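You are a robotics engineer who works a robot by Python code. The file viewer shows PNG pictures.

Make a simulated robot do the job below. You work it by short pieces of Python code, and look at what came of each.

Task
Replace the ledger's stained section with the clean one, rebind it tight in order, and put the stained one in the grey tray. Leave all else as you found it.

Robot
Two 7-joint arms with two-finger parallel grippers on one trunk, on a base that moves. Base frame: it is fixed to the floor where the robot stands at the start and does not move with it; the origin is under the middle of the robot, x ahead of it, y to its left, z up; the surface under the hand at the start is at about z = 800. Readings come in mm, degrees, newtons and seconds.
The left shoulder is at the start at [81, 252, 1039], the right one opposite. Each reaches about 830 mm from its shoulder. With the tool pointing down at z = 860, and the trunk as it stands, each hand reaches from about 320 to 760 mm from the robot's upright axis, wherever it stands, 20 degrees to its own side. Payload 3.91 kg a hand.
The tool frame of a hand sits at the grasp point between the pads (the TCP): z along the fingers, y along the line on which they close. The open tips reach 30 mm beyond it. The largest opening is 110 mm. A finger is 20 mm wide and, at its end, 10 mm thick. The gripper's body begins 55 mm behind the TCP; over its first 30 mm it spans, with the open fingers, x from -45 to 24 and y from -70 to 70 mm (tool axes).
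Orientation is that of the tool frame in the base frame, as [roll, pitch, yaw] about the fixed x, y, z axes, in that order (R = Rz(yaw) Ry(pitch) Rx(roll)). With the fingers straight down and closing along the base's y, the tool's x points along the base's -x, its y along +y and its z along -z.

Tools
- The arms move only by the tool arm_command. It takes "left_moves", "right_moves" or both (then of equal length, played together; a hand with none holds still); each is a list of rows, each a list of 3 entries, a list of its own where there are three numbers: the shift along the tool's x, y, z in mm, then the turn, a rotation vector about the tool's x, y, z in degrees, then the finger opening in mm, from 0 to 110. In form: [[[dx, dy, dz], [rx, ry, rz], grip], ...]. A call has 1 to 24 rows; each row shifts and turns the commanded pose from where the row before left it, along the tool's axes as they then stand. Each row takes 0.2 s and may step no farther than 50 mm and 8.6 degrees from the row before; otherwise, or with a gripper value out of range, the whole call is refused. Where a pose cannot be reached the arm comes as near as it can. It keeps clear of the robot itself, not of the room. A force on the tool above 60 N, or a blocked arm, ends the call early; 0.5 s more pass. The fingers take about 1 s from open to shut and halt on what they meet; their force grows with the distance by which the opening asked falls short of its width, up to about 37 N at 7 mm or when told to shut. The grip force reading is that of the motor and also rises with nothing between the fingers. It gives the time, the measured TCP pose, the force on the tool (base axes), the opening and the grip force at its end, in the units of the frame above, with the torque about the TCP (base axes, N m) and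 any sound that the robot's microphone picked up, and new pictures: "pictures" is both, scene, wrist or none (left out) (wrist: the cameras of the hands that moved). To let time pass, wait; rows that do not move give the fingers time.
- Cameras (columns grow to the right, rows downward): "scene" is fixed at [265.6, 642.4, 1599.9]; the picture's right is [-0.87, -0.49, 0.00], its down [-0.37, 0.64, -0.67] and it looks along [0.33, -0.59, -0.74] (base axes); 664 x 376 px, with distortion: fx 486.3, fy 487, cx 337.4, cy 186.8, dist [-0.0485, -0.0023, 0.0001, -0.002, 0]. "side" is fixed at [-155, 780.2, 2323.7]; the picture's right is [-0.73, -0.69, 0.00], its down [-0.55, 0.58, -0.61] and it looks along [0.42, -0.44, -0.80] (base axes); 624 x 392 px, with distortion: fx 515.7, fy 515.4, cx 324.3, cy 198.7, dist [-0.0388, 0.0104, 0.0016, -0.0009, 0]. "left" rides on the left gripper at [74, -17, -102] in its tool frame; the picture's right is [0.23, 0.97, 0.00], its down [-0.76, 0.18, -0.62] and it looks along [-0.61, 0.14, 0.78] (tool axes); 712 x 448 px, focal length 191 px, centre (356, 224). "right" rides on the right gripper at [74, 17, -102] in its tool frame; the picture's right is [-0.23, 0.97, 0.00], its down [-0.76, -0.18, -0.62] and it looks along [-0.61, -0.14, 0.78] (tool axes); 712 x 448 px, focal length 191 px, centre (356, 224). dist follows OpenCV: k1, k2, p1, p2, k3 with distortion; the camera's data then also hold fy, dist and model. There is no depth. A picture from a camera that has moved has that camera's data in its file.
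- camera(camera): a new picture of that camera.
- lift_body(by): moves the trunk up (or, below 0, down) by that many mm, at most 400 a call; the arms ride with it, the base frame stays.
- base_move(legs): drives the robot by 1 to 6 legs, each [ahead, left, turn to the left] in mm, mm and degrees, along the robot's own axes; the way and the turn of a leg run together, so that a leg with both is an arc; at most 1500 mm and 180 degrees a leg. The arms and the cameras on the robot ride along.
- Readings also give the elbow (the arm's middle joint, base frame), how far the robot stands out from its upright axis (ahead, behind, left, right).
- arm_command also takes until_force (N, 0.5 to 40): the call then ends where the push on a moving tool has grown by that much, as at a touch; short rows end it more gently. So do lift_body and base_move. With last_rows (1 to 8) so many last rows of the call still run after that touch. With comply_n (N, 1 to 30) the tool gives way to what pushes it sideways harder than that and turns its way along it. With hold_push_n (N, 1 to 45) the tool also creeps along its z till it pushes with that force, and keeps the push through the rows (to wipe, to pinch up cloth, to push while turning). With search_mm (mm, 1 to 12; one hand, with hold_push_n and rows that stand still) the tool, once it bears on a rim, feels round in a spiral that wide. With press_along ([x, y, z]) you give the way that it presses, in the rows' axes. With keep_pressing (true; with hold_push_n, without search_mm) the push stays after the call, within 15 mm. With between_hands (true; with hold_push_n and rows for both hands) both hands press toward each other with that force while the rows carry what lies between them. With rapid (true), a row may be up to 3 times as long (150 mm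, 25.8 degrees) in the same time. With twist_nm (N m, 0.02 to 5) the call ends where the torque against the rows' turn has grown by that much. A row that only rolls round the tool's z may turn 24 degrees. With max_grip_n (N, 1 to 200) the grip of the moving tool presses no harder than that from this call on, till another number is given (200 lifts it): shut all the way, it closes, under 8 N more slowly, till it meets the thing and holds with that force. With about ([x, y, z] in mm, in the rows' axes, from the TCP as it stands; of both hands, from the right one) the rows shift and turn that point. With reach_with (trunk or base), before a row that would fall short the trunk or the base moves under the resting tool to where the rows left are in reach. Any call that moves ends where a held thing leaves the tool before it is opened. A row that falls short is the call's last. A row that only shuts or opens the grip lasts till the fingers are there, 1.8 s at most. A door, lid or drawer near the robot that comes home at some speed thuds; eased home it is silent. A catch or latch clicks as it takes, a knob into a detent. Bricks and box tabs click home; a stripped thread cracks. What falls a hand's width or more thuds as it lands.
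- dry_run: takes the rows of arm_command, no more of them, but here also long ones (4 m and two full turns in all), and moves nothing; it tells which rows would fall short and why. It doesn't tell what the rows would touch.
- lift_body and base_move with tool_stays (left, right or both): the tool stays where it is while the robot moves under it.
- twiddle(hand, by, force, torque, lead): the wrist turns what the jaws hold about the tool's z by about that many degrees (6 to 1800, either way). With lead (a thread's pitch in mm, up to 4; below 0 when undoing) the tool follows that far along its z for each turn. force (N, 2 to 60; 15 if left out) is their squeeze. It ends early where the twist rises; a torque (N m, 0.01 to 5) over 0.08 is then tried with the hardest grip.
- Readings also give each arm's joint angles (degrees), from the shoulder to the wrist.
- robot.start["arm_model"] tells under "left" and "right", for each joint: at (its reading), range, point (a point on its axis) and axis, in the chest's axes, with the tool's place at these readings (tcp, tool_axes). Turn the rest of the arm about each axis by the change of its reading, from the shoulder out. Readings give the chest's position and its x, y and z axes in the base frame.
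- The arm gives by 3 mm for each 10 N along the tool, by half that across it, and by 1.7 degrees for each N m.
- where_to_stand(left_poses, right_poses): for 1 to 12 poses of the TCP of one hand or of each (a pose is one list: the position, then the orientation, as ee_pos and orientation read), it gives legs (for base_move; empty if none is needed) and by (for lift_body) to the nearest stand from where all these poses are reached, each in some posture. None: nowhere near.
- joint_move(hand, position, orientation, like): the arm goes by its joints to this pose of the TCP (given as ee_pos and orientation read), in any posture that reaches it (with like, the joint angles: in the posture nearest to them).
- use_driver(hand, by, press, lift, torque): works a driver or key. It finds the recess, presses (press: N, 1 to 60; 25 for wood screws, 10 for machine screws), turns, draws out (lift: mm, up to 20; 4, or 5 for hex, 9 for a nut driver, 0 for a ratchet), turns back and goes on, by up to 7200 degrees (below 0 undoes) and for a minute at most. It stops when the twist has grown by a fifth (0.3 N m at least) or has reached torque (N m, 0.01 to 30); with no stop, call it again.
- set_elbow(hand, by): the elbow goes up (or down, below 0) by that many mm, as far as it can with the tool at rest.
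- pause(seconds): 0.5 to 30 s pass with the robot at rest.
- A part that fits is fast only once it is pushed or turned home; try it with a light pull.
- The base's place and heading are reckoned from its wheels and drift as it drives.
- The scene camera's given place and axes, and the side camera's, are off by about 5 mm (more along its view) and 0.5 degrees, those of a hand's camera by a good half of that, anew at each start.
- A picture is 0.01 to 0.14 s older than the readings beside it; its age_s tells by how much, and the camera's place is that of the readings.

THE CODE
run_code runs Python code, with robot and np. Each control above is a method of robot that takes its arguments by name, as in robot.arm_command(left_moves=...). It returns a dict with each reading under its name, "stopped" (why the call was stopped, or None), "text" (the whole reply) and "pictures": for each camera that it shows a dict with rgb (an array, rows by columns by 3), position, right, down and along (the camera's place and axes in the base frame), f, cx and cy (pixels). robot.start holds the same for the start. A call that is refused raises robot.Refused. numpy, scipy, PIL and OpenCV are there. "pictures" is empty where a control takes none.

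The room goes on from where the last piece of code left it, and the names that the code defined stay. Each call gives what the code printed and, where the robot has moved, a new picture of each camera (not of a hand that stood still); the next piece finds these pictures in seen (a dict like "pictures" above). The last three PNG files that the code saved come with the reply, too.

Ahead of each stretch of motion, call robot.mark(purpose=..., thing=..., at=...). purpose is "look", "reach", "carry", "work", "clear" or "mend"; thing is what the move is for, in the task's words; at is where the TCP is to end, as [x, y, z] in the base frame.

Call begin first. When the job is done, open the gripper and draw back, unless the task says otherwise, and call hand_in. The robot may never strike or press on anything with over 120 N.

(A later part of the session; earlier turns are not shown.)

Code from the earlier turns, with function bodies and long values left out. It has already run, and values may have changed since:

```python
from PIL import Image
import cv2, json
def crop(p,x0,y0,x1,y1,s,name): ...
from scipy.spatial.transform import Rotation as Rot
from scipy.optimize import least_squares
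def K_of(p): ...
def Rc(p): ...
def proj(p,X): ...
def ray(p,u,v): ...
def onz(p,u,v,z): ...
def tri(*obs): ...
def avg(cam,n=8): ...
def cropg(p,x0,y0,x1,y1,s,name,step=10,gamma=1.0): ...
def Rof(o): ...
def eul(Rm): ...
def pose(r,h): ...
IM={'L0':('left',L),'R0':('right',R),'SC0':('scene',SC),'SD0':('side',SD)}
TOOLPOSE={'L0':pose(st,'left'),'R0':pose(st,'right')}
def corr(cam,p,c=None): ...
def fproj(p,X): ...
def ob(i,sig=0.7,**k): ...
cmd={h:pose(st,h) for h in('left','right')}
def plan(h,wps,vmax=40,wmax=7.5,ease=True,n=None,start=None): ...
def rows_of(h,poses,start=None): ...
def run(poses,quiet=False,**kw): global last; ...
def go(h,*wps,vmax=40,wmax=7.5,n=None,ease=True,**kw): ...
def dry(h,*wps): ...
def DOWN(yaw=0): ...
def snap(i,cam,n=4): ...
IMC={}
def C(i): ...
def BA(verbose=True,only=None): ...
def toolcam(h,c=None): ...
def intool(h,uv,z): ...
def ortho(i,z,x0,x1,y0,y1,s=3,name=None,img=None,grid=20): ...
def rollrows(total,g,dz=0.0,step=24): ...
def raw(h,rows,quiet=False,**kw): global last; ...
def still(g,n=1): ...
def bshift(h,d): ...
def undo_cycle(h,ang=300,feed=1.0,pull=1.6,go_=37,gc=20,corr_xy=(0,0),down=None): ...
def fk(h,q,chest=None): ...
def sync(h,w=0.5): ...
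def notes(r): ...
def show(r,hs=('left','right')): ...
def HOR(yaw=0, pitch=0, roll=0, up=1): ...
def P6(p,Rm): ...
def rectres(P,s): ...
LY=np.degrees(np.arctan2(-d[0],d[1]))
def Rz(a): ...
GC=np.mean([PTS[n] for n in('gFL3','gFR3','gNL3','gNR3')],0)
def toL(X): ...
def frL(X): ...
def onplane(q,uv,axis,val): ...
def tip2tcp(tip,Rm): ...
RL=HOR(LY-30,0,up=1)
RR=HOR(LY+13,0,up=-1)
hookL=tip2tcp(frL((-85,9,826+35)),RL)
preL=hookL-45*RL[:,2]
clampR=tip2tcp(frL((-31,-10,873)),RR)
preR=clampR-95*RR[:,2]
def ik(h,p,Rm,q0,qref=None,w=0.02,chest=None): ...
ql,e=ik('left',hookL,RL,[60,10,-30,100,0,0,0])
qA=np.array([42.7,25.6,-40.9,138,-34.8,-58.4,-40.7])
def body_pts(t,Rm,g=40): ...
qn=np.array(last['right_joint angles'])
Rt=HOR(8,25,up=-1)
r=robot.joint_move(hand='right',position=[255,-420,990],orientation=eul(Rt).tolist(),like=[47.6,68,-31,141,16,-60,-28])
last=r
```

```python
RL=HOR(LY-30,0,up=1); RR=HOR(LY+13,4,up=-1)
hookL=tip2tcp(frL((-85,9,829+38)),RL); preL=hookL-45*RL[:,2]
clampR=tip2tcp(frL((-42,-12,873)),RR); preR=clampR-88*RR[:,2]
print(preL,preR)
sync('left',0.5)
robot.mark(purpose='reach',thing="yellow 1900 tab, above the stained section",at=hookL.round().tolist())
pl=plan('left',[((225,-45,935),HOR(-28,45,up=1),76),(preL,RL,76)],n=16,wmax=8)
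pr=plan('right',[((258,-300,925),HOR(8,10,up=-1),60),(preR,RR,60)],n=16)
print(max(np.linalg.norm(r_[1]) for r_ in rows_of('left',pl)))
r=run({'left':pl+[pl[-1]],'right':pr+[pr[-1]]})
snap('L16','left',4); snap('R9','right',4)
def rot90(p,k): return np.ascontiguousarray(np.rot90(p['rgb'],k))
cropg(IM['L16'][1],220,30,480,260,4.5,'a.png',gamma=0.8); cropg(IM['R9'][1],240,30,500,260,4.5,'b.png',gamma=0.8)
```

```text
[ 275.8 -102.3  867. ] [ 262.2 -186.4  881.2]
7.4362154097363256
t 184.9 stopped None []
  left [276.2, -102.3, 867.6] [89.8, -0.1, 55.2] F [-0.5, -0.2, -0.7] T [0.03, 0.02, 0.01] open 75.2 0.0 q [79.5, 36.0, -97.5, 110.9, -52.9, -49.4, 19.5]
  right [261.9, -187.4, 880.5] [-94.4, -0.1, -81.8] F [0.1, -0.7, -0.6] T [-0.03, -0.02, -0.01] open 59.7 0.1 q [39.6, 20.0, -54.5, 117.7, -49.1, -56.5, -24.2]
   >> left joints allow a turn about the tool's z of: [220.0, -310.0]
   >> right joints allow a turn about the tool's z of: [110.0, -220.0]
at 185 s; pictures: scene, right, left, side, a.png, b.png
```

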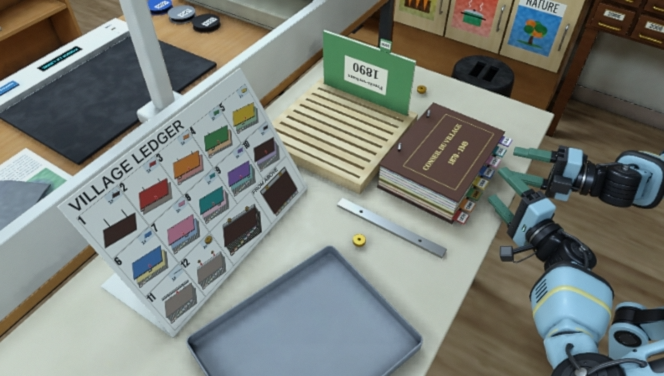

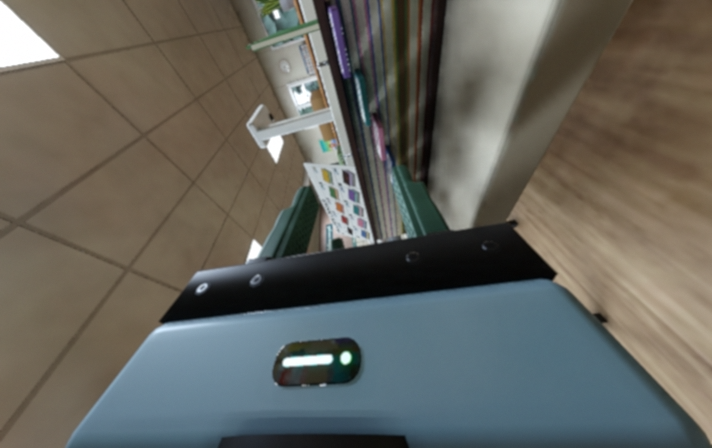

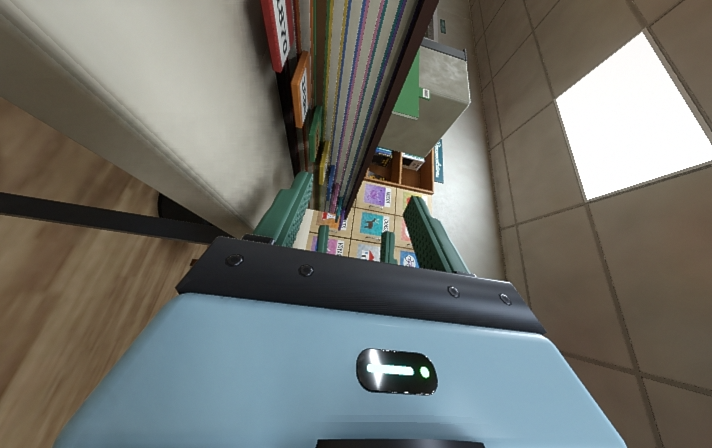

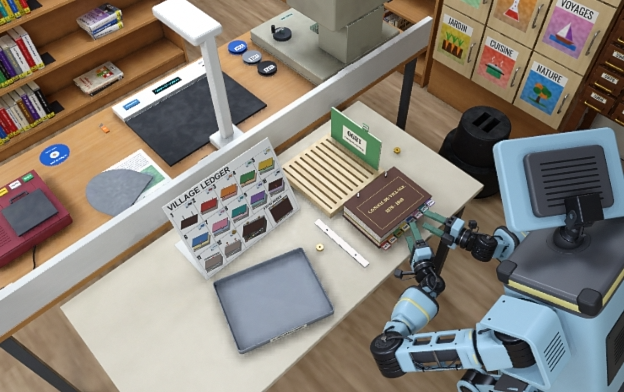

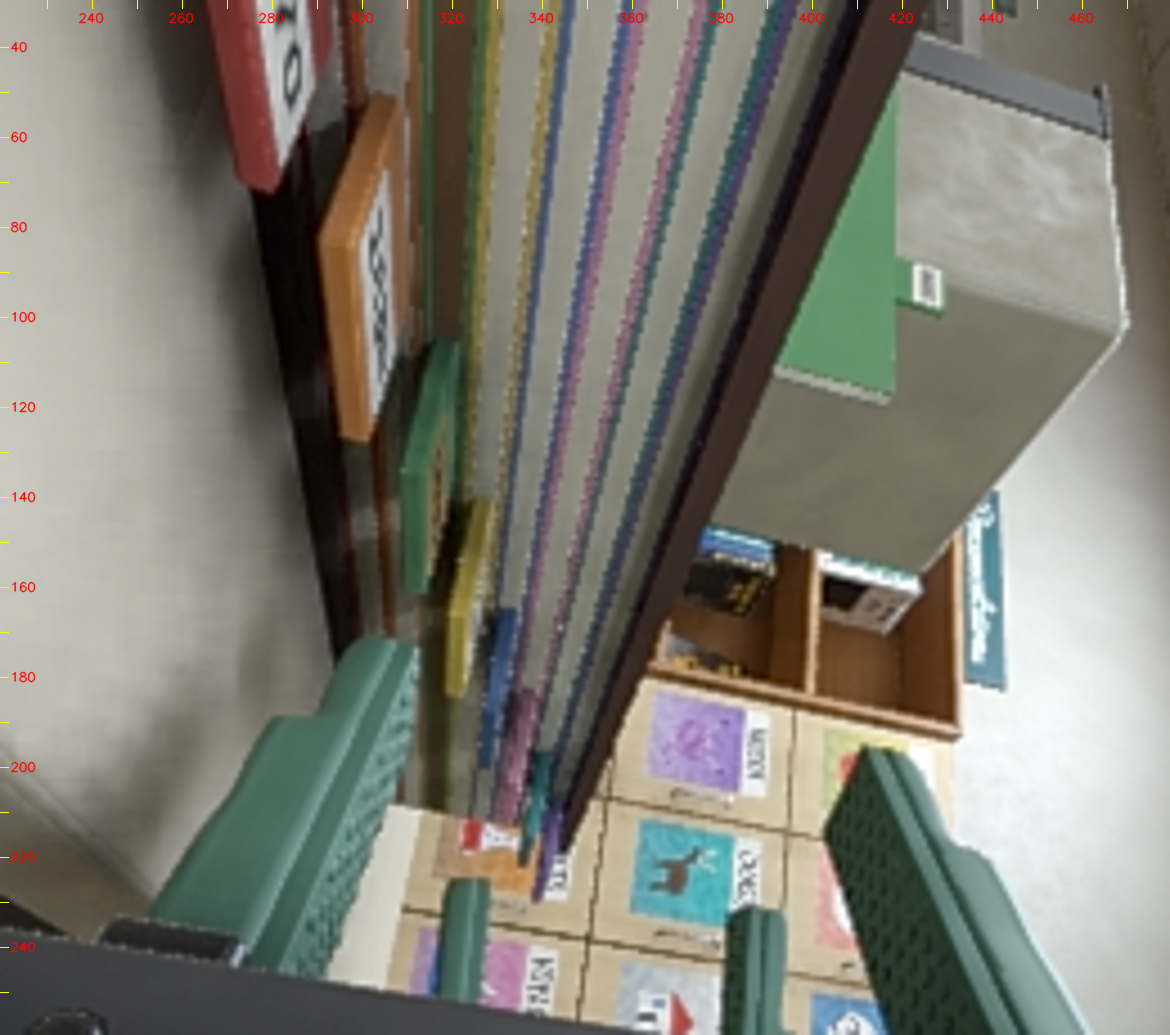

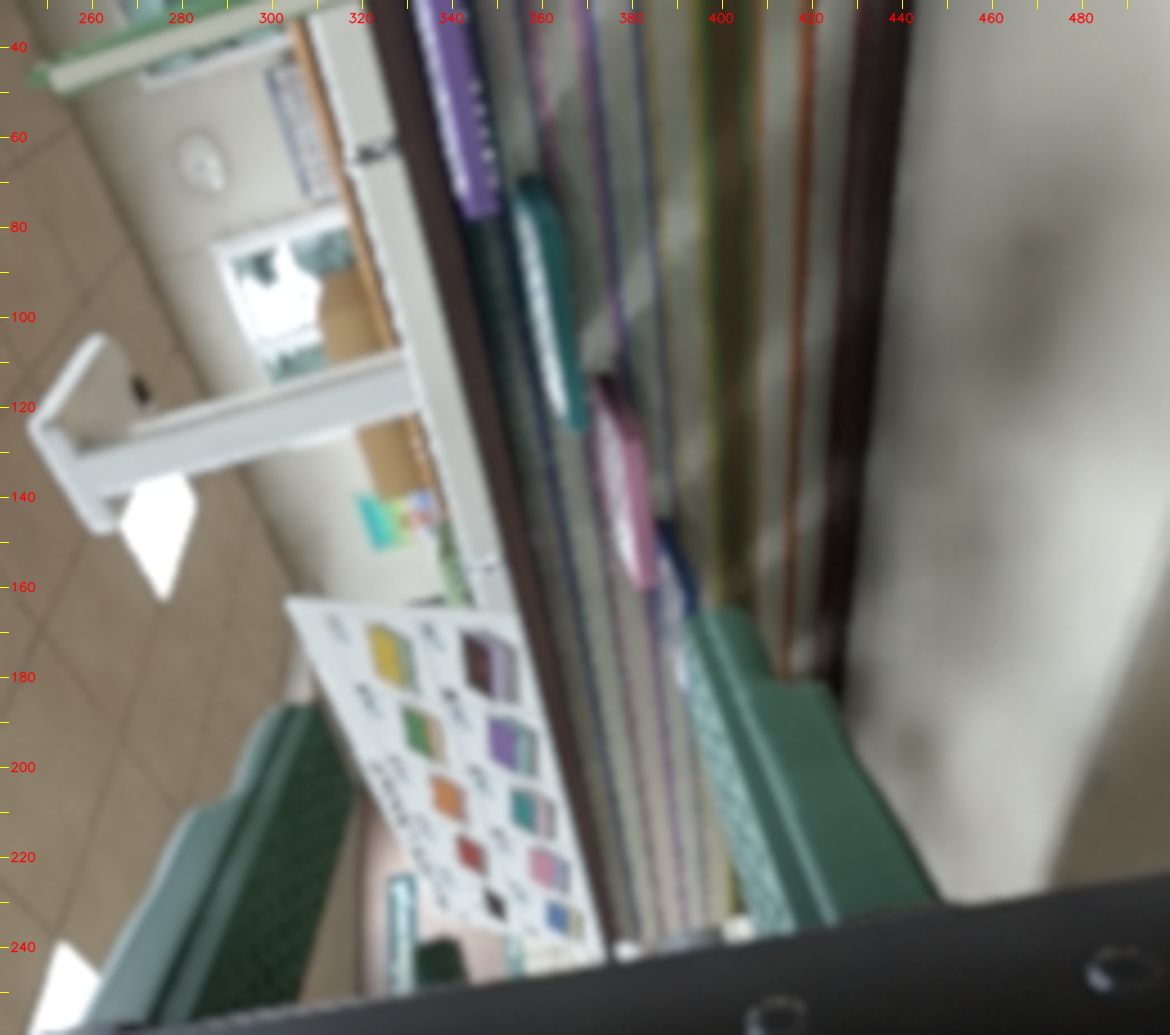

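```python
MP=dict(z0=808.,pitch=7.7,tx=-103.,tw=13.3,tt=2.0,tp=30.9,fx=-75.5)
def tabpt(k,outer,side,top,m=MP):
    return np.array([m['tx'] if outer else m['fx'],(3.5-k)*m['tp']+side*m['tw'],m['z0']+(k+.5)*m['pitch']+top*m['tt']])
TF=np.zeros(4)   # ledger frame -> reckoned base frame: extra dx,dy,dz,dyaw about the ledger centre
def frL(X,tf=None):
    tf=TF if tf is None else tf
    return np.array(X,float)@Rz(LY+tf[3]).T+GC+tf[:3]
def toL(X,tf=None):
    tf=TF if tf is None else tf
    return (np.array(X,float)-GC-tf[:3])@Rz(LY+tf[3])
def box_edges(lo,hi):
    c=[np.array([x,y,z]) for x in(lo[0],hi[0]) for y in(lo[1],hi[1]) for z in(lo[2],hi[2])]
    return [(c[i],c[j]) for i in range(8) for j in range(i+1,8) if bin(i^j).count('1')==1]
def overlay(i,edges,x0,y0,x1,y1,s,name,gamma=0.8,pts=(),color=(255,0,255)):
    q=C(i); cropg(q,x0,y0,x1,y1,s,name,gamma=gamma); im=np.array(Image.open(name))
    for a,b in edges:
        P_=np.linspace(a,b,12); P_=P_[((P_-q['position'])@q['along'])>5]
        if len(P_)<2: continue
        uv=(fproj(q,P_)-[x0-.5,y0-.5])*s
        if np.abs(uv).max()<3e4: cv2.polylines(im,[(uv*8).astype(np.int32)],False,color,1,cv2.LINE_AA,3)
    for X in pts:
        uv=(fproj(q,X)[0]-[x0-.5,y0-.5])*s; cv2.drawMarker(im,tuple(uv.astype(int)),(0,255,255),cv2.MARKER_CROSS,12,1)
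    Image.fromarray(im).save(name)
def tab_edges(ks=range(8)): return [(frL(a),frL(b)) for k in ks for a,b in box_edges(tabpt(k,1,-1,-1),tabpt(k,0,1,1))]
oL=[((0,1,-1,1),(281,71.7)),((1,1,1,1),(298,84)),((1,1,1,-1),(290.5,83)),((1,1,-1,1),(301.5,127)),((1,1,-1,-1),(295,126.5)),((1,0,1,1),(308,51)),((1,0,1,-1),(301,50)),
((2,1,1,1),(314,133.5)),((2,1,1,-1),(308.5,133)),((2,1,-1,1),(314.5,161)),((2,1,-1,-1),(309.3,161)),((2,0,1,1),(322,105.5)),((2,0,1,-1),(315.5,105)),
((3,1,1,1),(324.5,163)),((3,1,1,-1),(319.7,162.5)),((3,1,-1,1),(322.7,184.3)),((3,1,-1,-1),(318.5,184)),((3,0,1,1),(329.5,141)),((4,1,-1,1),(329,200)),((4,0,1,1),(334.3,165)),((7,1,-1,1),(340,230))]
oR=[((7,1,1,1),(343,78.5)),((7,1,1,-1),(350.5,77)),((6,1,1,1),(364,125.5)),((6,1,1,-1),(370,124.5)),((6,0,-1,1),(353.5,69.5)),((5,1,1,1),(381,160.5)),((5,1,1,-1),(386,159.5)),((5,0,-1,1),(370.5,113))]
keys=list(MP)
def f(x):
    m=dict(zip(keys,x[4:11])); r=[x[:4]/[8,8,1.5,0.7],(x[4:11]-np.array([808,7.7,-103,13.3,2,30.9,-75.5]))/[1.5,.1,1,.5,.5,.2,.3],x[11:]/np.tile([.15]*3+[.8]*3,2)]
    for i,o,d in(('L16',oL,x[11:17]),('R9',oR,x[17:23])):
        q=corr(None,corr(*IM[i]),d); r.append(((fproj(q,frL([tabpt(*a,m) for a,_ in o],x[:4]))-[b for _,b in o])/0.7).ravel())
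    return np.concatenate(r)
s=least_squares(f,np.r_[TF,[MP[k] for k in keys],np.zeros(12)],loss='soft_l1'); print(np.round(s.x,2).tolist(),s.cost)
TF[:]=s.x[:4]; MP.update(zip(keys,s.x[4:11])); IMC['L16']=s.x[11:17]; IMC['R9']=s.x[17:23]
cov=[(frL(a),frL(b)) for a,b in box_edges((-79.5,-129,869.3),(106.3,129,875))]
overlay('L16',tab_edges()+cov,250,30,420,240,5.5,'a.png'); overlay('R9',tab_edges()+cov,300,0,460,210,5.5,'b.png')
```

```text
[1.68, -0.63, -0.93, 0.33, 807.07, 7.77, -102.36, 13.83, 1.92, 30.93, -75.55, 0.07, 0.12, -0.05, -0.51, 0.33, -0.0, 0.03, 0.09, 0.04, -0.81, 0.01, 0.46] 22.06201191329741
at 185 s; pictures: a.png, b.png
```

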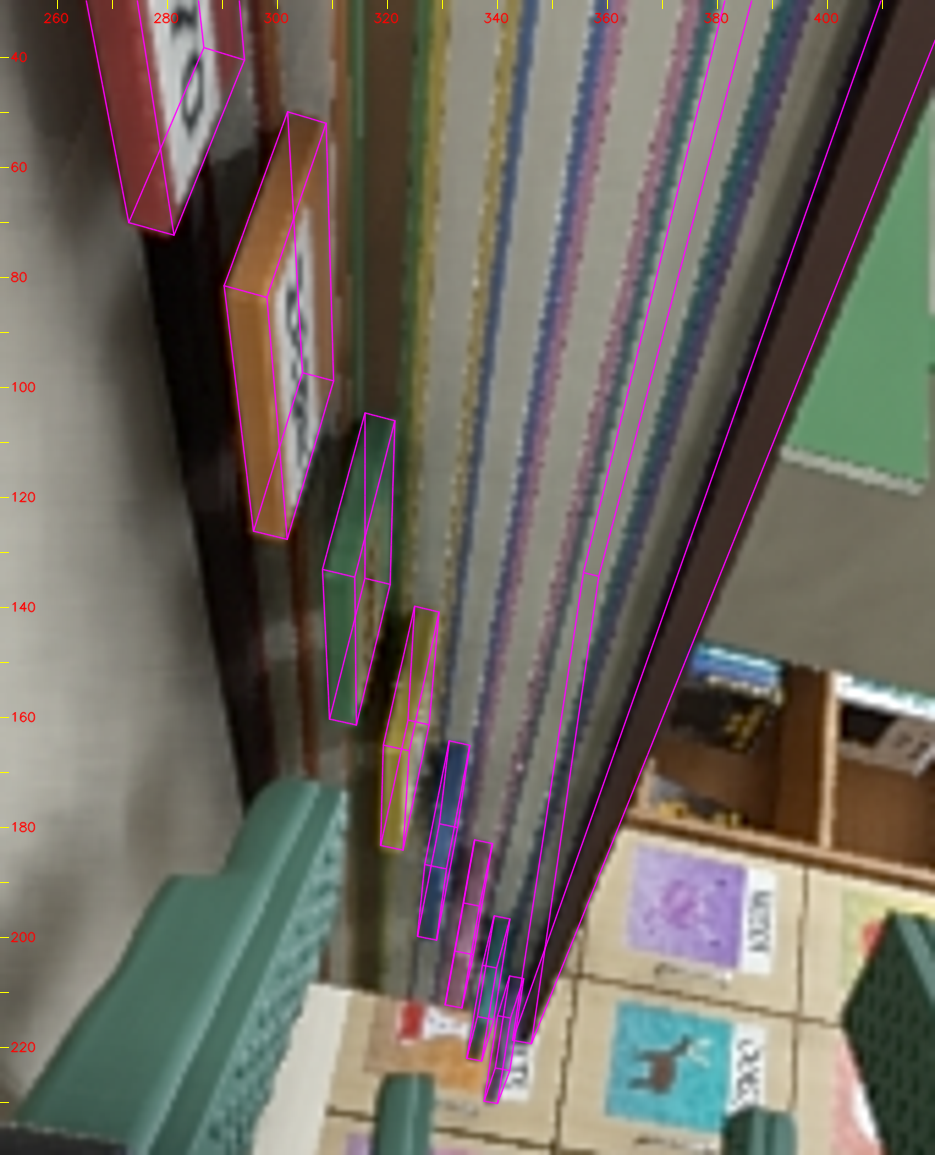

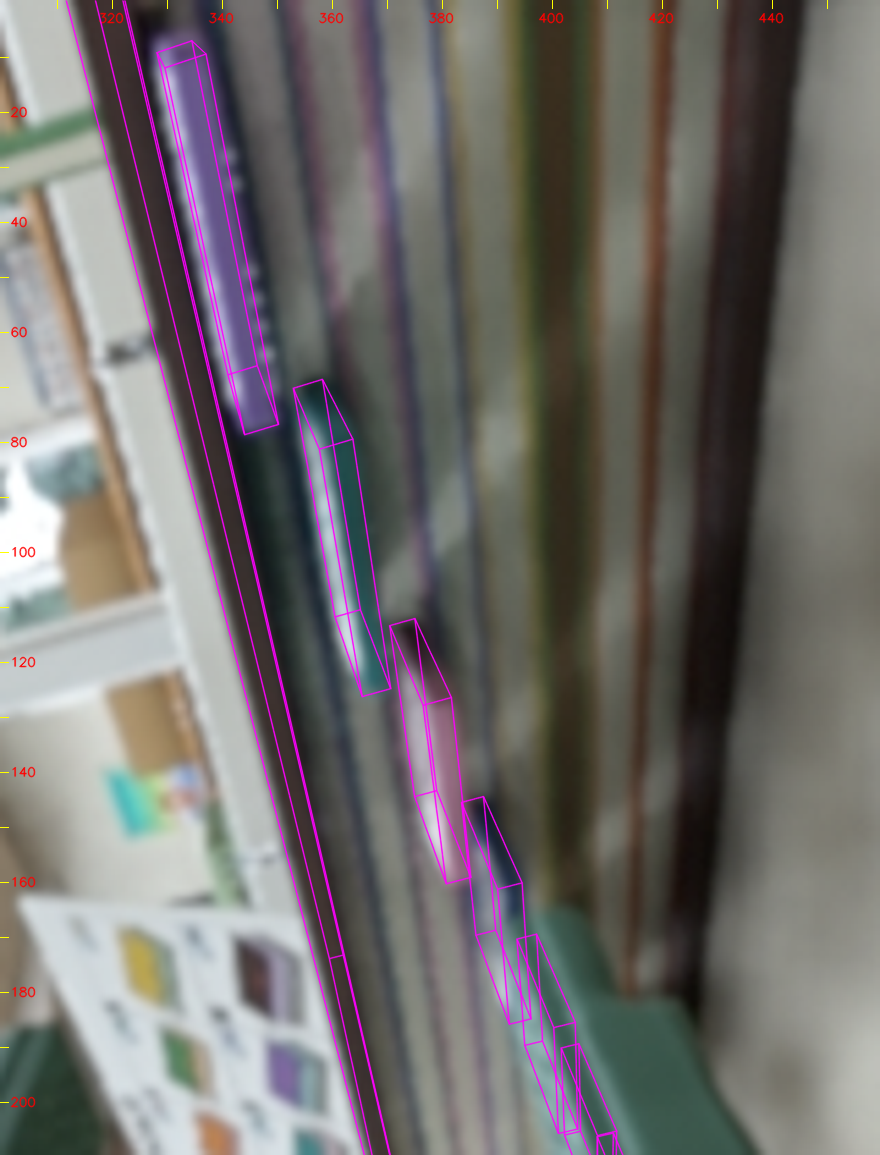

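```python
sync('left',0.4); sync('right',0.4)
LYc=LY+TF[3]; RL=HOR(LYc-30,0,up=1)
ztab=tabpt(3,1,0,-1)[2]
hookL=tip2tcp(frL((-85.5,6.5,ztab-4+37.6)),RL); print(hookL)
r=go('left',(hookL-30*RL[:,2],RL),(hookL,RL),vmax=10,until_force=2.5)
snap('L17','left',3); snap('R10','right',3)
overlay('L17',tab_edges([2,3,4]),230,60,400,260,5.5,'a.png')
```

```text
[ 313.6 -131.6  865. ]
t 187.4 stopped None []
  left [313.7, -131.7, 866.3] [89.8, -0.1, 55.8] F [0.2, -0.1, 0.4] T [0.04, 0.0, 0.0] open 75.2 0.0 q [80.6, 29.4, -95.1, 102.1, -50.6, -46.6, 19.8]
   >> left joints allow a turn about the tool's z of: [230.0, -310.0]
at 187 s; pictures: scene, left, side, a.png
```

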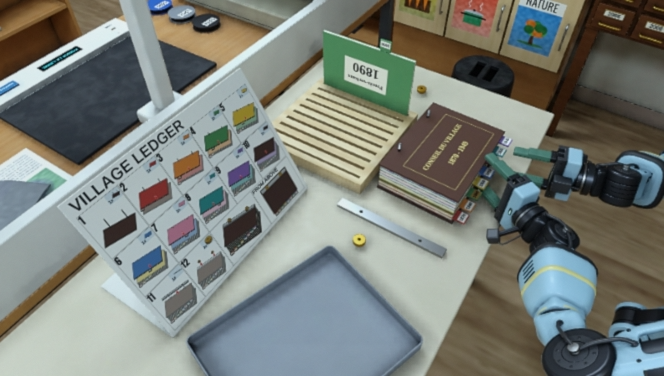

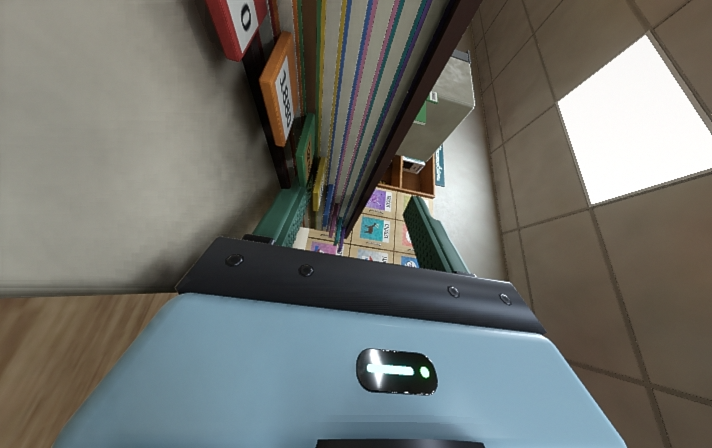

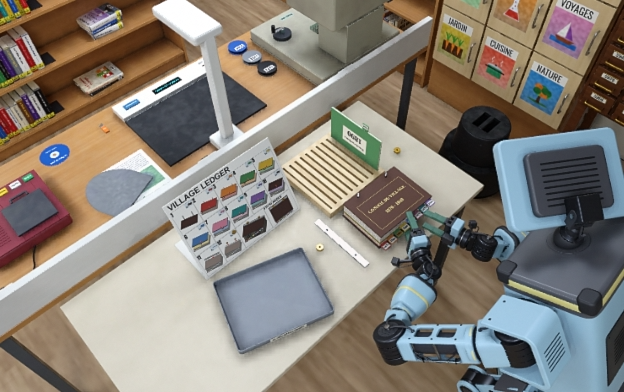

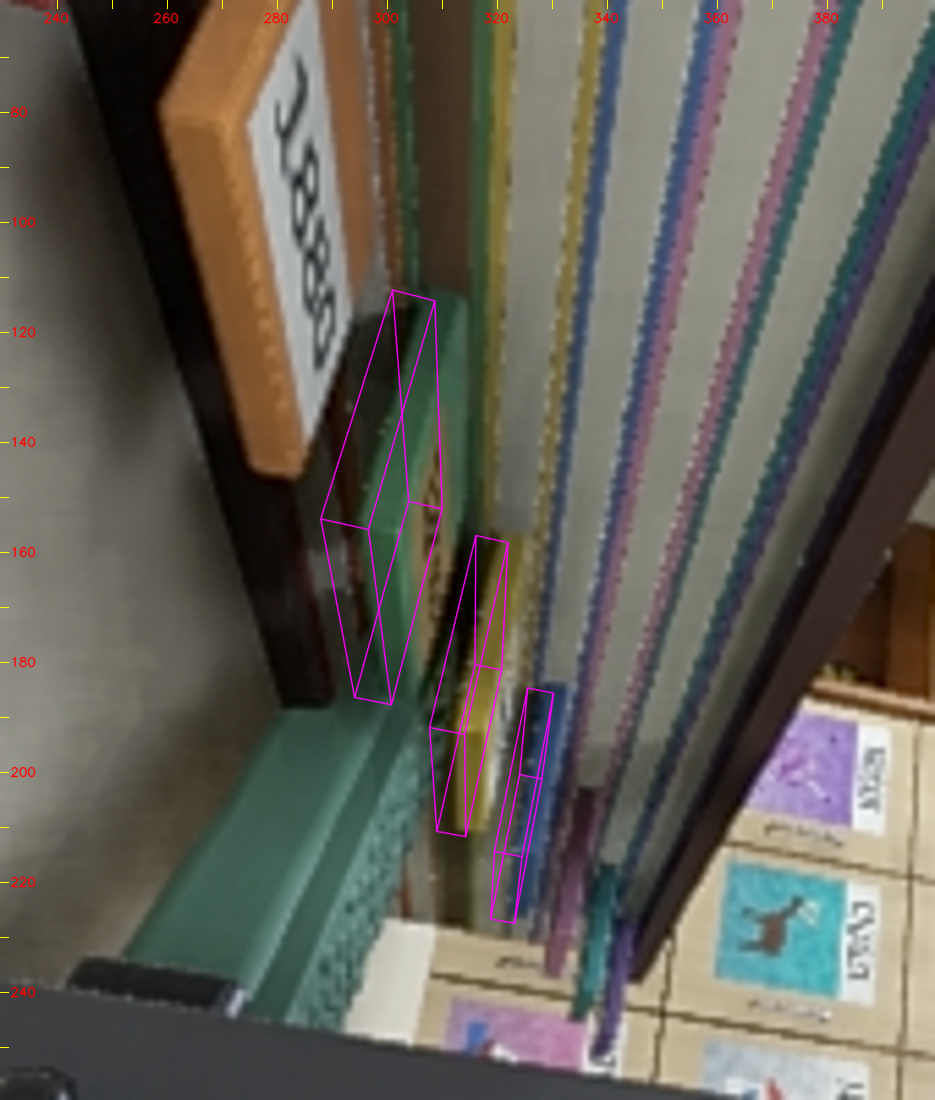

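```python
robot.mark(purpose='work',thing="yellow 1900 tab, above the stained section",at=(hookL+[1,0,23]).round().tolist())
r=go('left',(hookL+[0,0,10],RL),(hookL+[0.8,0,23],RL),vmax=5,until_force=14)
r=robot.pause(seconds=1.0); last=r; print(r['left_mean force'],r['left_torque'],r['left_ee_pos'],r['left_opening'],r['right_mean force'])
snap('L18','left',3); snap('R11','right',3); snap('SC5','scene',6)
cropg(IM['L18'][1],160,0,480,260,3.8,'a.png',gamma=0.7); cropg(IM['R11'][1],240,0,520,260,4.2,'b.png',gamma=0.7); cropg(IM['SC5'][1],370,90,560,250,6,'c.png',gamma=0.8)
```

```text
t 189.0 stopped None []
  left [313.1, -130.3, 885.5] [90.4, 0.2, 55.7] F [-1.4, -0.9, -9.3] T [0.07, 0.34, -0.05] open 76.7 5.0 q [83.6, 30.3, -95.7, 105.5, -45.4, -47.6, 17.0]
   >> left joints allow a turn about the tool's z of: [230.0, -300.0]
[-1.57, -0.56, -9.45] [0.09, 0.28, 0.0] [313.1, -130.3, 885.9] 76.6 [-0.31, -0.02, -0.28]
at 190 s; pictures: scene, left, side, a.png, b.png, c.png
```

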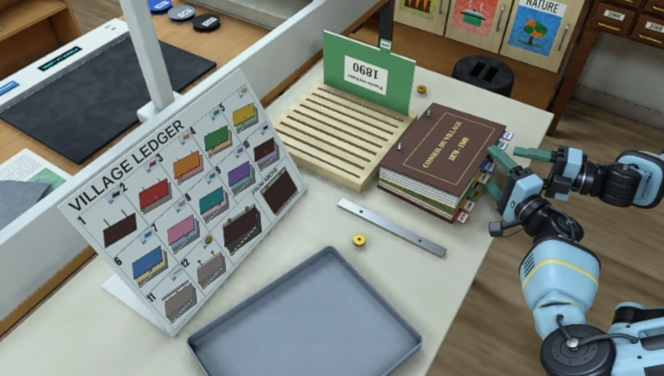

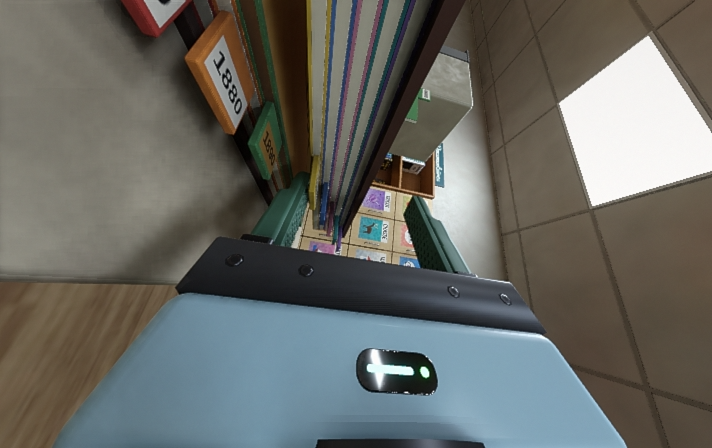

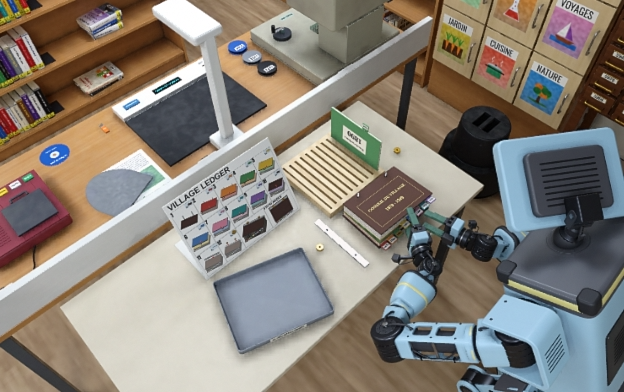

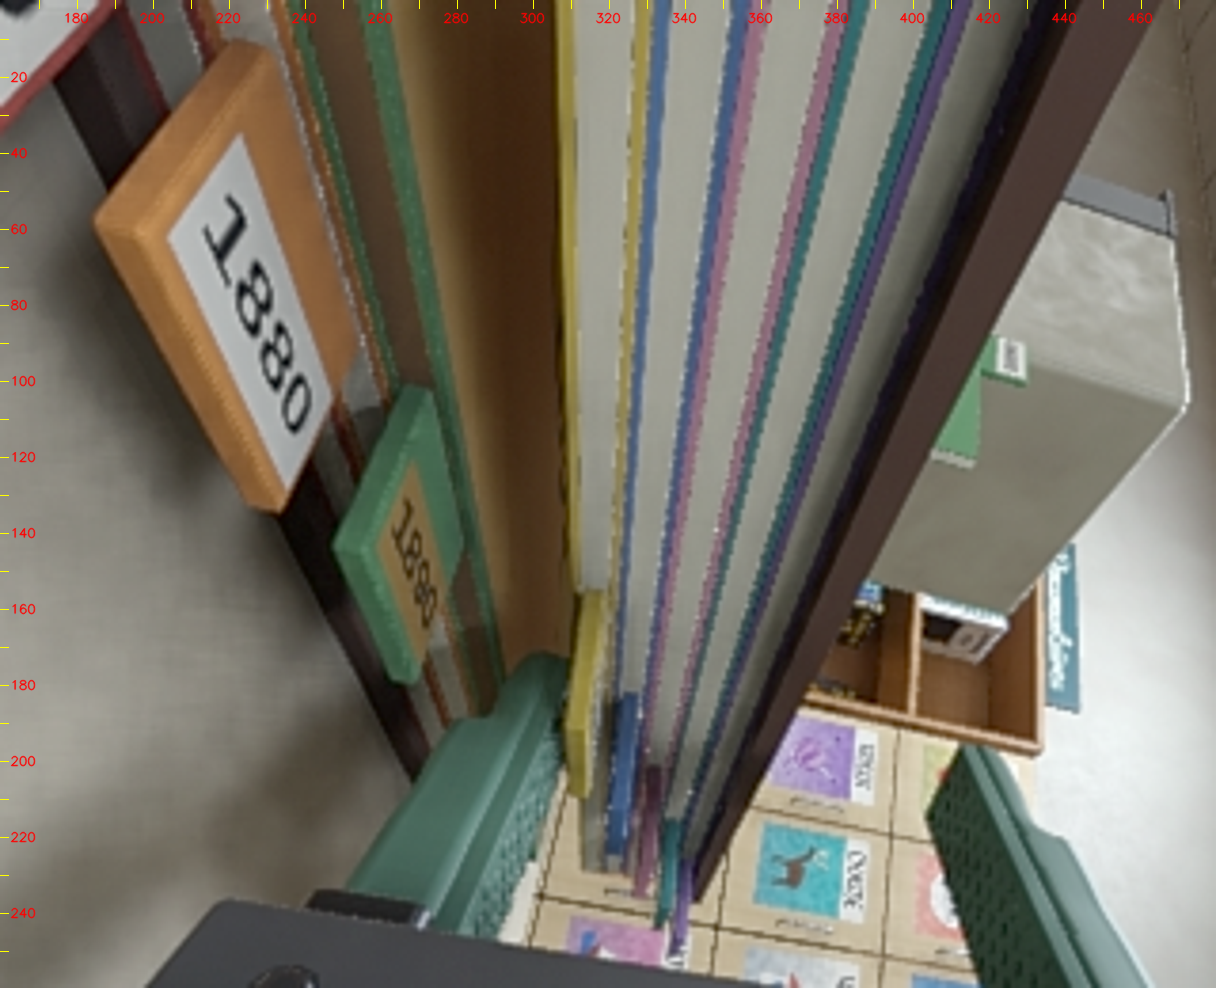

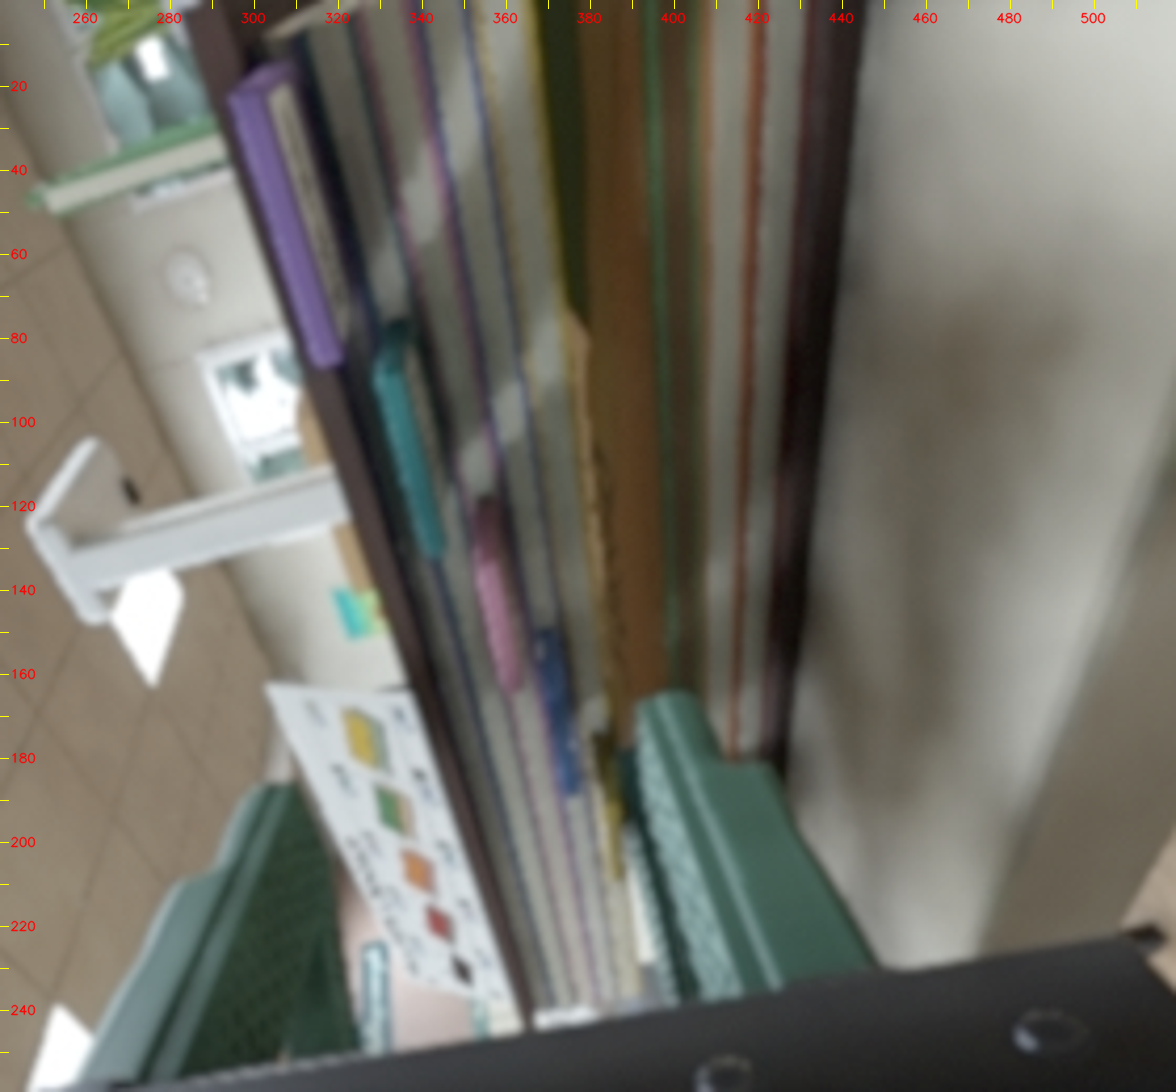

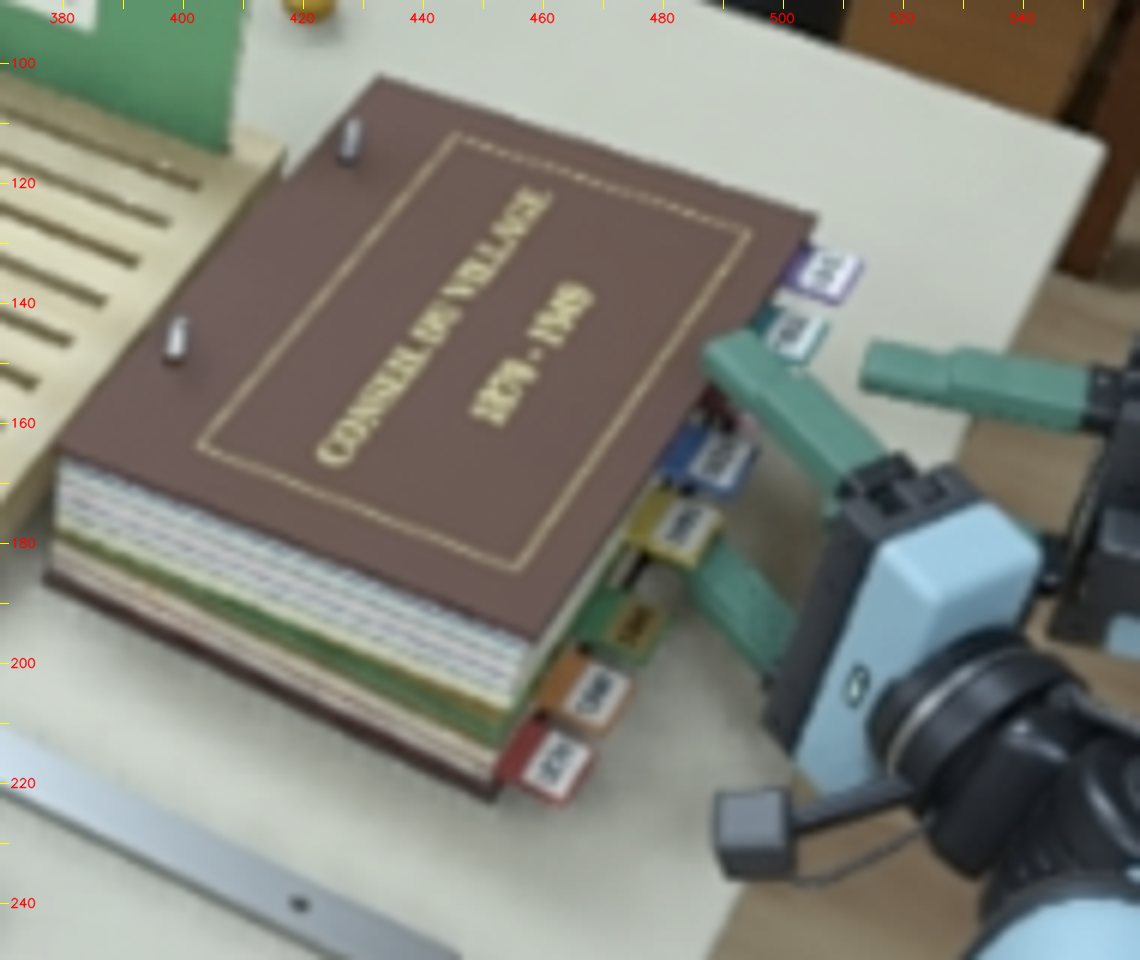

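```python
def packT(X,th,sh,dz=0):
    X=np.array(X,float)+[sh,0,0]; piv=np.array([104.5,0,MP['z0']+3*MP['pitch']])
    return Rot.from_euler('y',th,degrees=True).apply(X-piv)+piv+[0,0,dz]
oL=[((1,1,1,1),(194,61.5)),((1,1,1,-1),(184.5,57)),((1,1,-1,1),(234.5,134.5)),((1,1,-1,-1),(226,133)),((1,0,1,1),(231,12.5)),((2,1,1,1),(255,144.5)),((2,1,1,-1),(247.5,142)),((2,1,-1,1),(269.5,179.5)),((2,1,-1,-1),(264,179)),((2,0,1,1),(273.5,102.5)),((2,0,1,-1),(265,101)),
((3,1,1,-1),(309,191)),((3,1,-1,1),(314.5,209.5)),((3,1,-1,-1),(310,209)),((3,0,1,1),(319,155)),((3,0,1,-1),(312.7,155)),((4,0,1,1),(327.7,182)),((4,0,1,-1),(323,181.7)),((4,1,-1,1),(324,225.5)),((5,0,1,1),(334,201.3)),((6,0,1,1),(339,215))]
oR=[((7,1,-1,1),(294.5,22.5)),((7,1,1,1),(314,87)),((7,1,1,-1),(321,85.5)),((6,1,1,1),(340,133)),((6,1,1,-1),(346,131.5)),((5,1,1,1),(360,165)),((5,1,1,-1),(364.5,164)),((4,1,1,1),(374.5,189)),((4,1,1,-1),(378.5,188.5))]
IMC['R11']=IMC['R9']
cR=dict(C('R9')); cR['rgb']=IM['R11'][1]['rgb']; IM['R11']=('right',dict(IM['R9'][1],rgb=IM['R11'][1]['rgb']))
def f(x):
    r=[x[1:6]/1.5,np.diff(x[1:6])/0.7,x[6:12]/([.2]*3+[2]*3),x[12:18]/([.05]*3+[.3]*3)]
    for q,o in((corr(None,corr(*IM['L18']),x[6:12]),oL),(corr(None,cR,x[12:18]),oR)):
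        X=[tabpt(*a) if a[0]<3 else packT(tabpt(*a),x[0],x[a[0]-2]) for a,_ in o]
        r.append(((fproj(q,frL(X))-[b for _,b in o])/0.7).ravel())
    return np.concatenate(r)
s=least_squares(f,np.r_[5,np.zeros(17)],loss='soft_l1'); print(np.round(s.x,2).tolist(),s.cost)
TH=s.x[0]; SH=s.x[1:6]; IMC['L18']=s.x[6:12]
zg=MP['z0']+3*MP['pitch']
ed=[(frL(packT(a,TH,SH[k-3])),frL(packT(b,TH,SH[k-3]))) for k in range(3,8) for a,b in box_edges(tabpt(k,1,-1,-1),tabpt(k,0,1,1))]
ed+=[(frL(packT((-75.5,-125,zg),TH,SH[0])),frL(packT((-75.5,125,zg),TH,SH[0]))),(frL((-75.5,-125,zg)),frL((-75.5,125,zg)))]
t,Rm=TOOLPOSE['R9']
overlay('R11',ed,280,0,460,240,5,'b.png'); overlay('L18',ed+tab_edges([1,2]),170,0,420,250,4.5,'a.png')
print('fore edge gap',packT((-75.5,0,zg),TH,0)[2]-zg, 'right tcp in ledger',toL(cmd['right'][0]),toL(t),'left',toL(cmd['left'][0]),toL(pose(last,'left')[0]))
print('right cam from fit vs cmd',toL(cR['position']),toL(cmd['right'][0]+cmd['right'][1]@toolcam('right')['position']))
```

```text
[4.97, -0.96, -0.83, -1.35, -2.02, -2.33, 0.25, 0.03, -0.09, -1.94, 0.1, 0.51, -0.01, 0.0, -0.02, 0.16, -0.22, 0.06] 26.240031052090423
fore edge gap 15.580088740332258 right tcp in ledger [-158.7  -37.5  881.9] [-158.9  -38.1  881.4] left [-110.7   21.6  888.9] [-112.1   22.7  886.8]
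right cam from fit vs cmd [-243.8 -128.5  869.7] [-242.4 -126.4  870.2]
at 190 s; pictures: b.png, a.png
```

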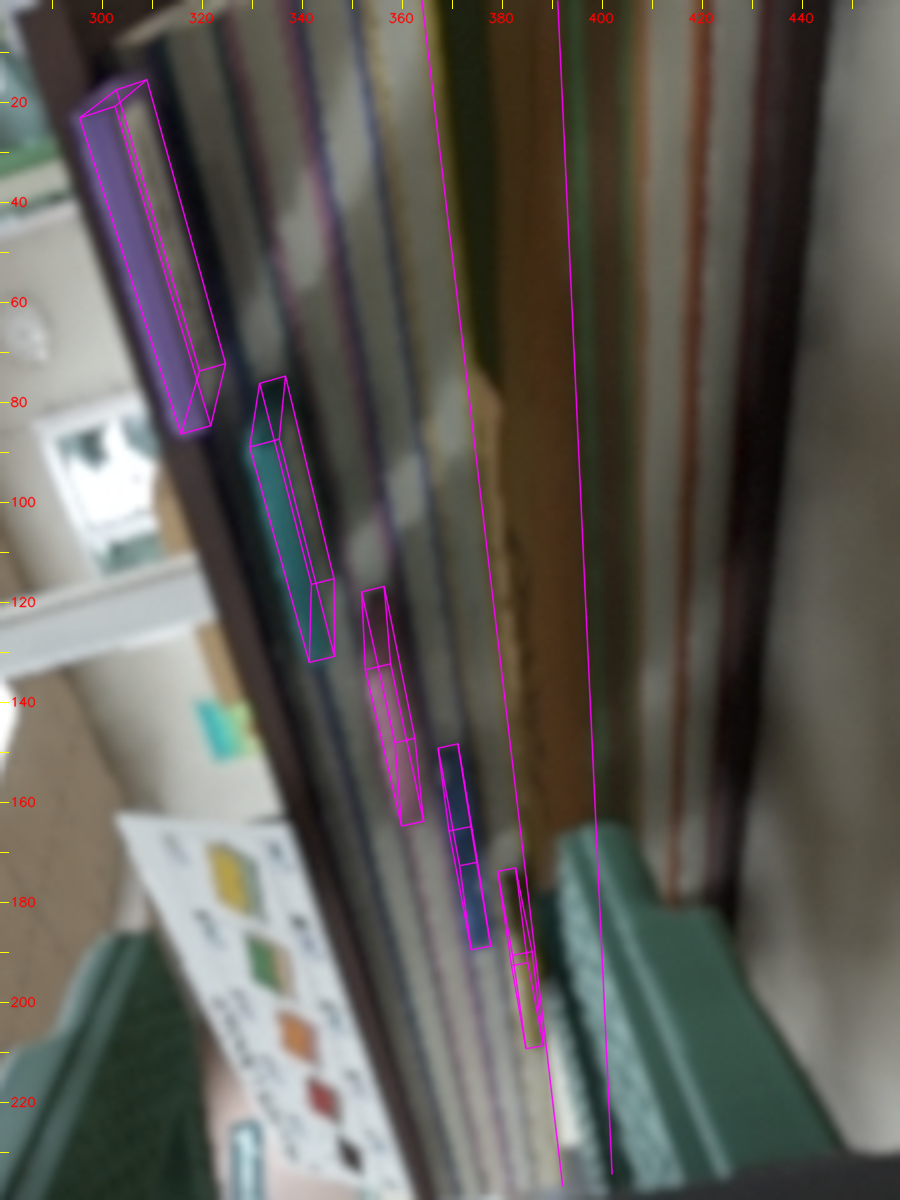

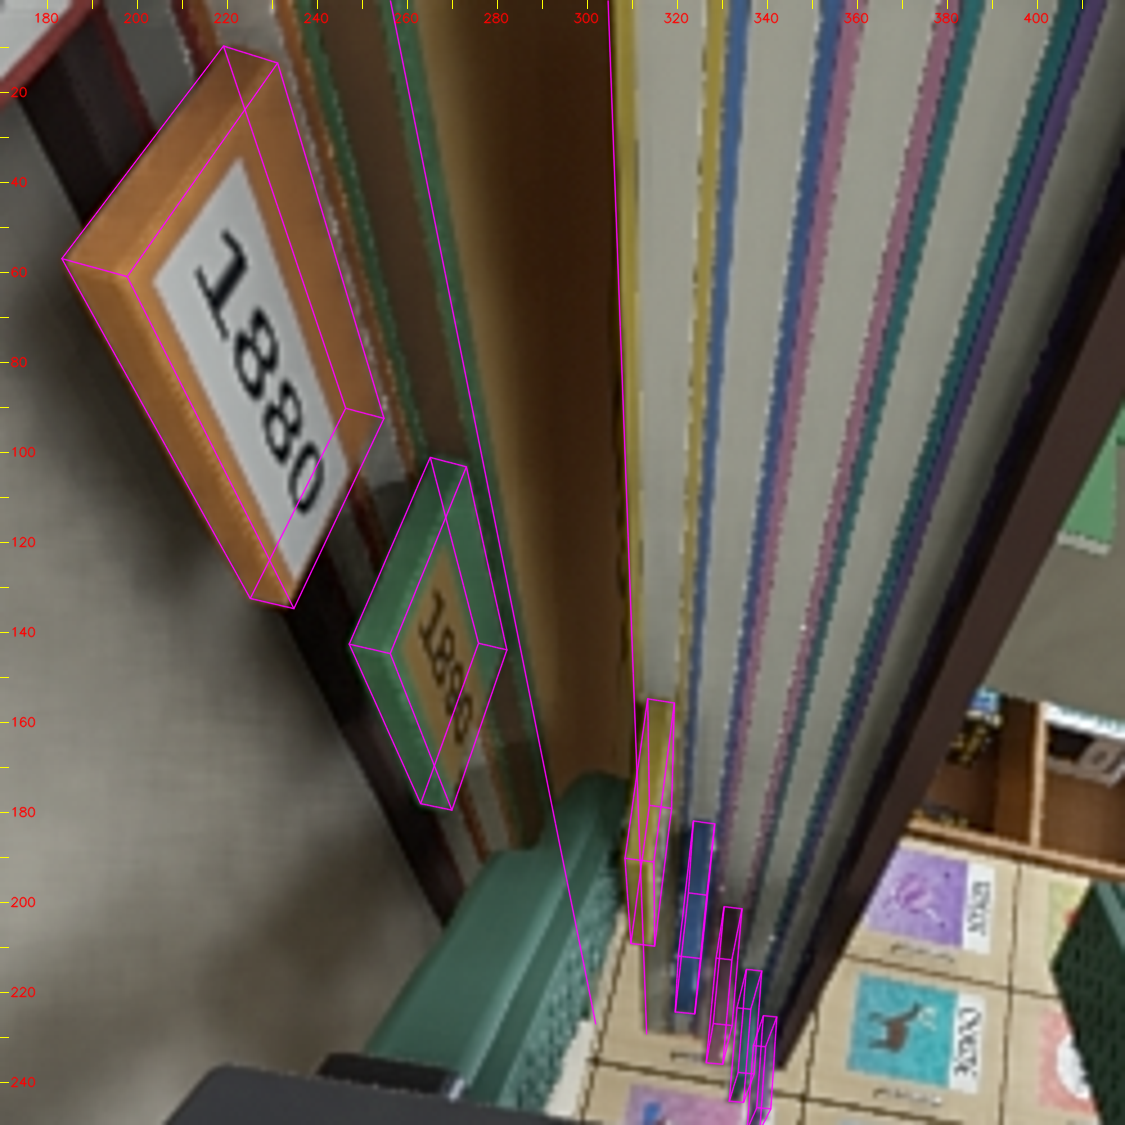

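```python
TH2=6.1; PT=5*MP['pitch']+5.8
def packR(th,yaw=13): return Rz(LYc)@Rot.from_euler('y',th,degrees=True).as_matrix()@HOR(yaw,0,up=-1)
RR=packR(TH2)
def right_tcp(xt,gapl,op,th=TH2):
    yt=(xt-14.5)*np.tan(np.radians(13))
    tip=frL(packT((xt,yt,zg-0.4-gapl+op/2),th,0)); return tip-30*packR(th)[:,2]
inR=right_tcp(-31,1.7,53); entR=right_tcp(-110,1.7,53); print(entR,inR,toL(inR))
# trust the right camera's fit for where the right hand really is
tc=cR['position']-cmd['right'][1]@toolcam('right')['position']; print('vision tcp',tc,'cmd',cmd['right'][0])
cmd['right']=(0.5*(tc+cmd['right'][0]),cmd['right'][1])
dry('right',(entR,RR),(inR,RR))
```

```text
[ 285.6 -186.6  879.6] [ 365.3 -174.3  871.2] [-56.7 -17.3 872.1]
vision tcp [ 260.6 -188.8  880.4] cmd [ 262.1 -186.8  880.9]
every row is in reach
at 190 s; pictures: scene, side
```

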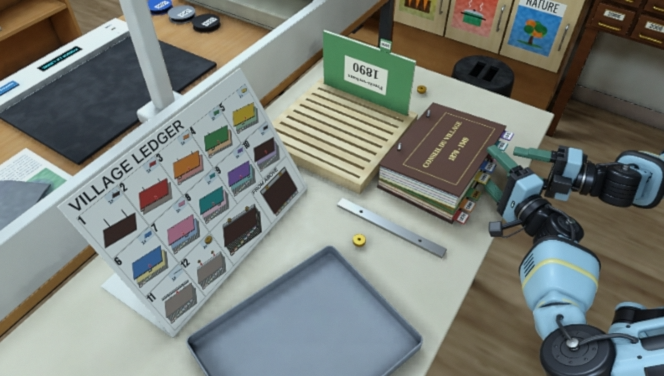

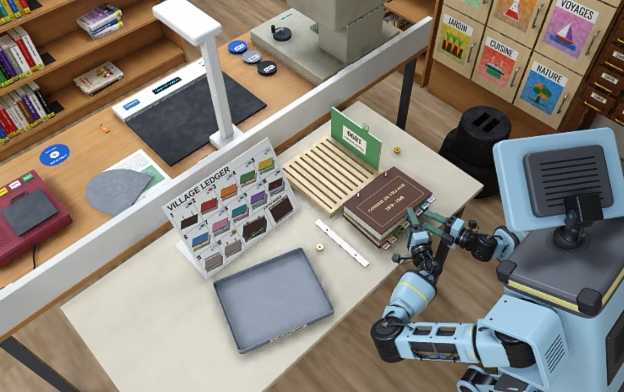

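```python
robot.mark(purpose='reach',thing="ledger's sections above the stained one",at=inR.round().tolist())
mouth=right_tcp(-83,1.7,53)
pl=plan('left',[(cmd['left'][0]+[0.3,0,3.7],None,76)],n=4)
pr=plan('right',[(entR,RR,53),(mouth,RR,53)],n=7)
r=run({'left':pl,'right':pr+[pr[-1]]*2})
snap('L19','left',3); snap('R12','right',3)
cropg(IM['L19'][1],260,130,400,265,8,'a.png',gamma=0.7); cropg(IM['R12'][1],290,100,470,255,6.5,'b.png',gamma=0.7)
```

```text
t 191.9 stopped None []
  left [314.7, -131.0, 890.2] [90.3, 0.2, 55.7] F [-1.2, -1.0, -9.1] T [0.06, 0.32, -0.04] open 76.6 3.9 q [83.9, 30.4, -95.5, 105.9, -44.9, -47.7, 16.5]
  right [313.4, -180.7, 877.8] [-95.7, 1.5, -81.2] F [-0.4, -0.1, 0.3] T [0.0, -0.02, -0.02] open 53.6 0.1 q [45.4, 17.1, -52.0, 109.2, -43.1, -52.4, -23.9]
   >> left joints allow a turn about the tool's z of: [230.0, -300.0]
   >> right joints allow a turn about the tool's z of: [100.0, -230.0]
at 192 s; pictures: scene, right, left, side, a.png, b.png
```

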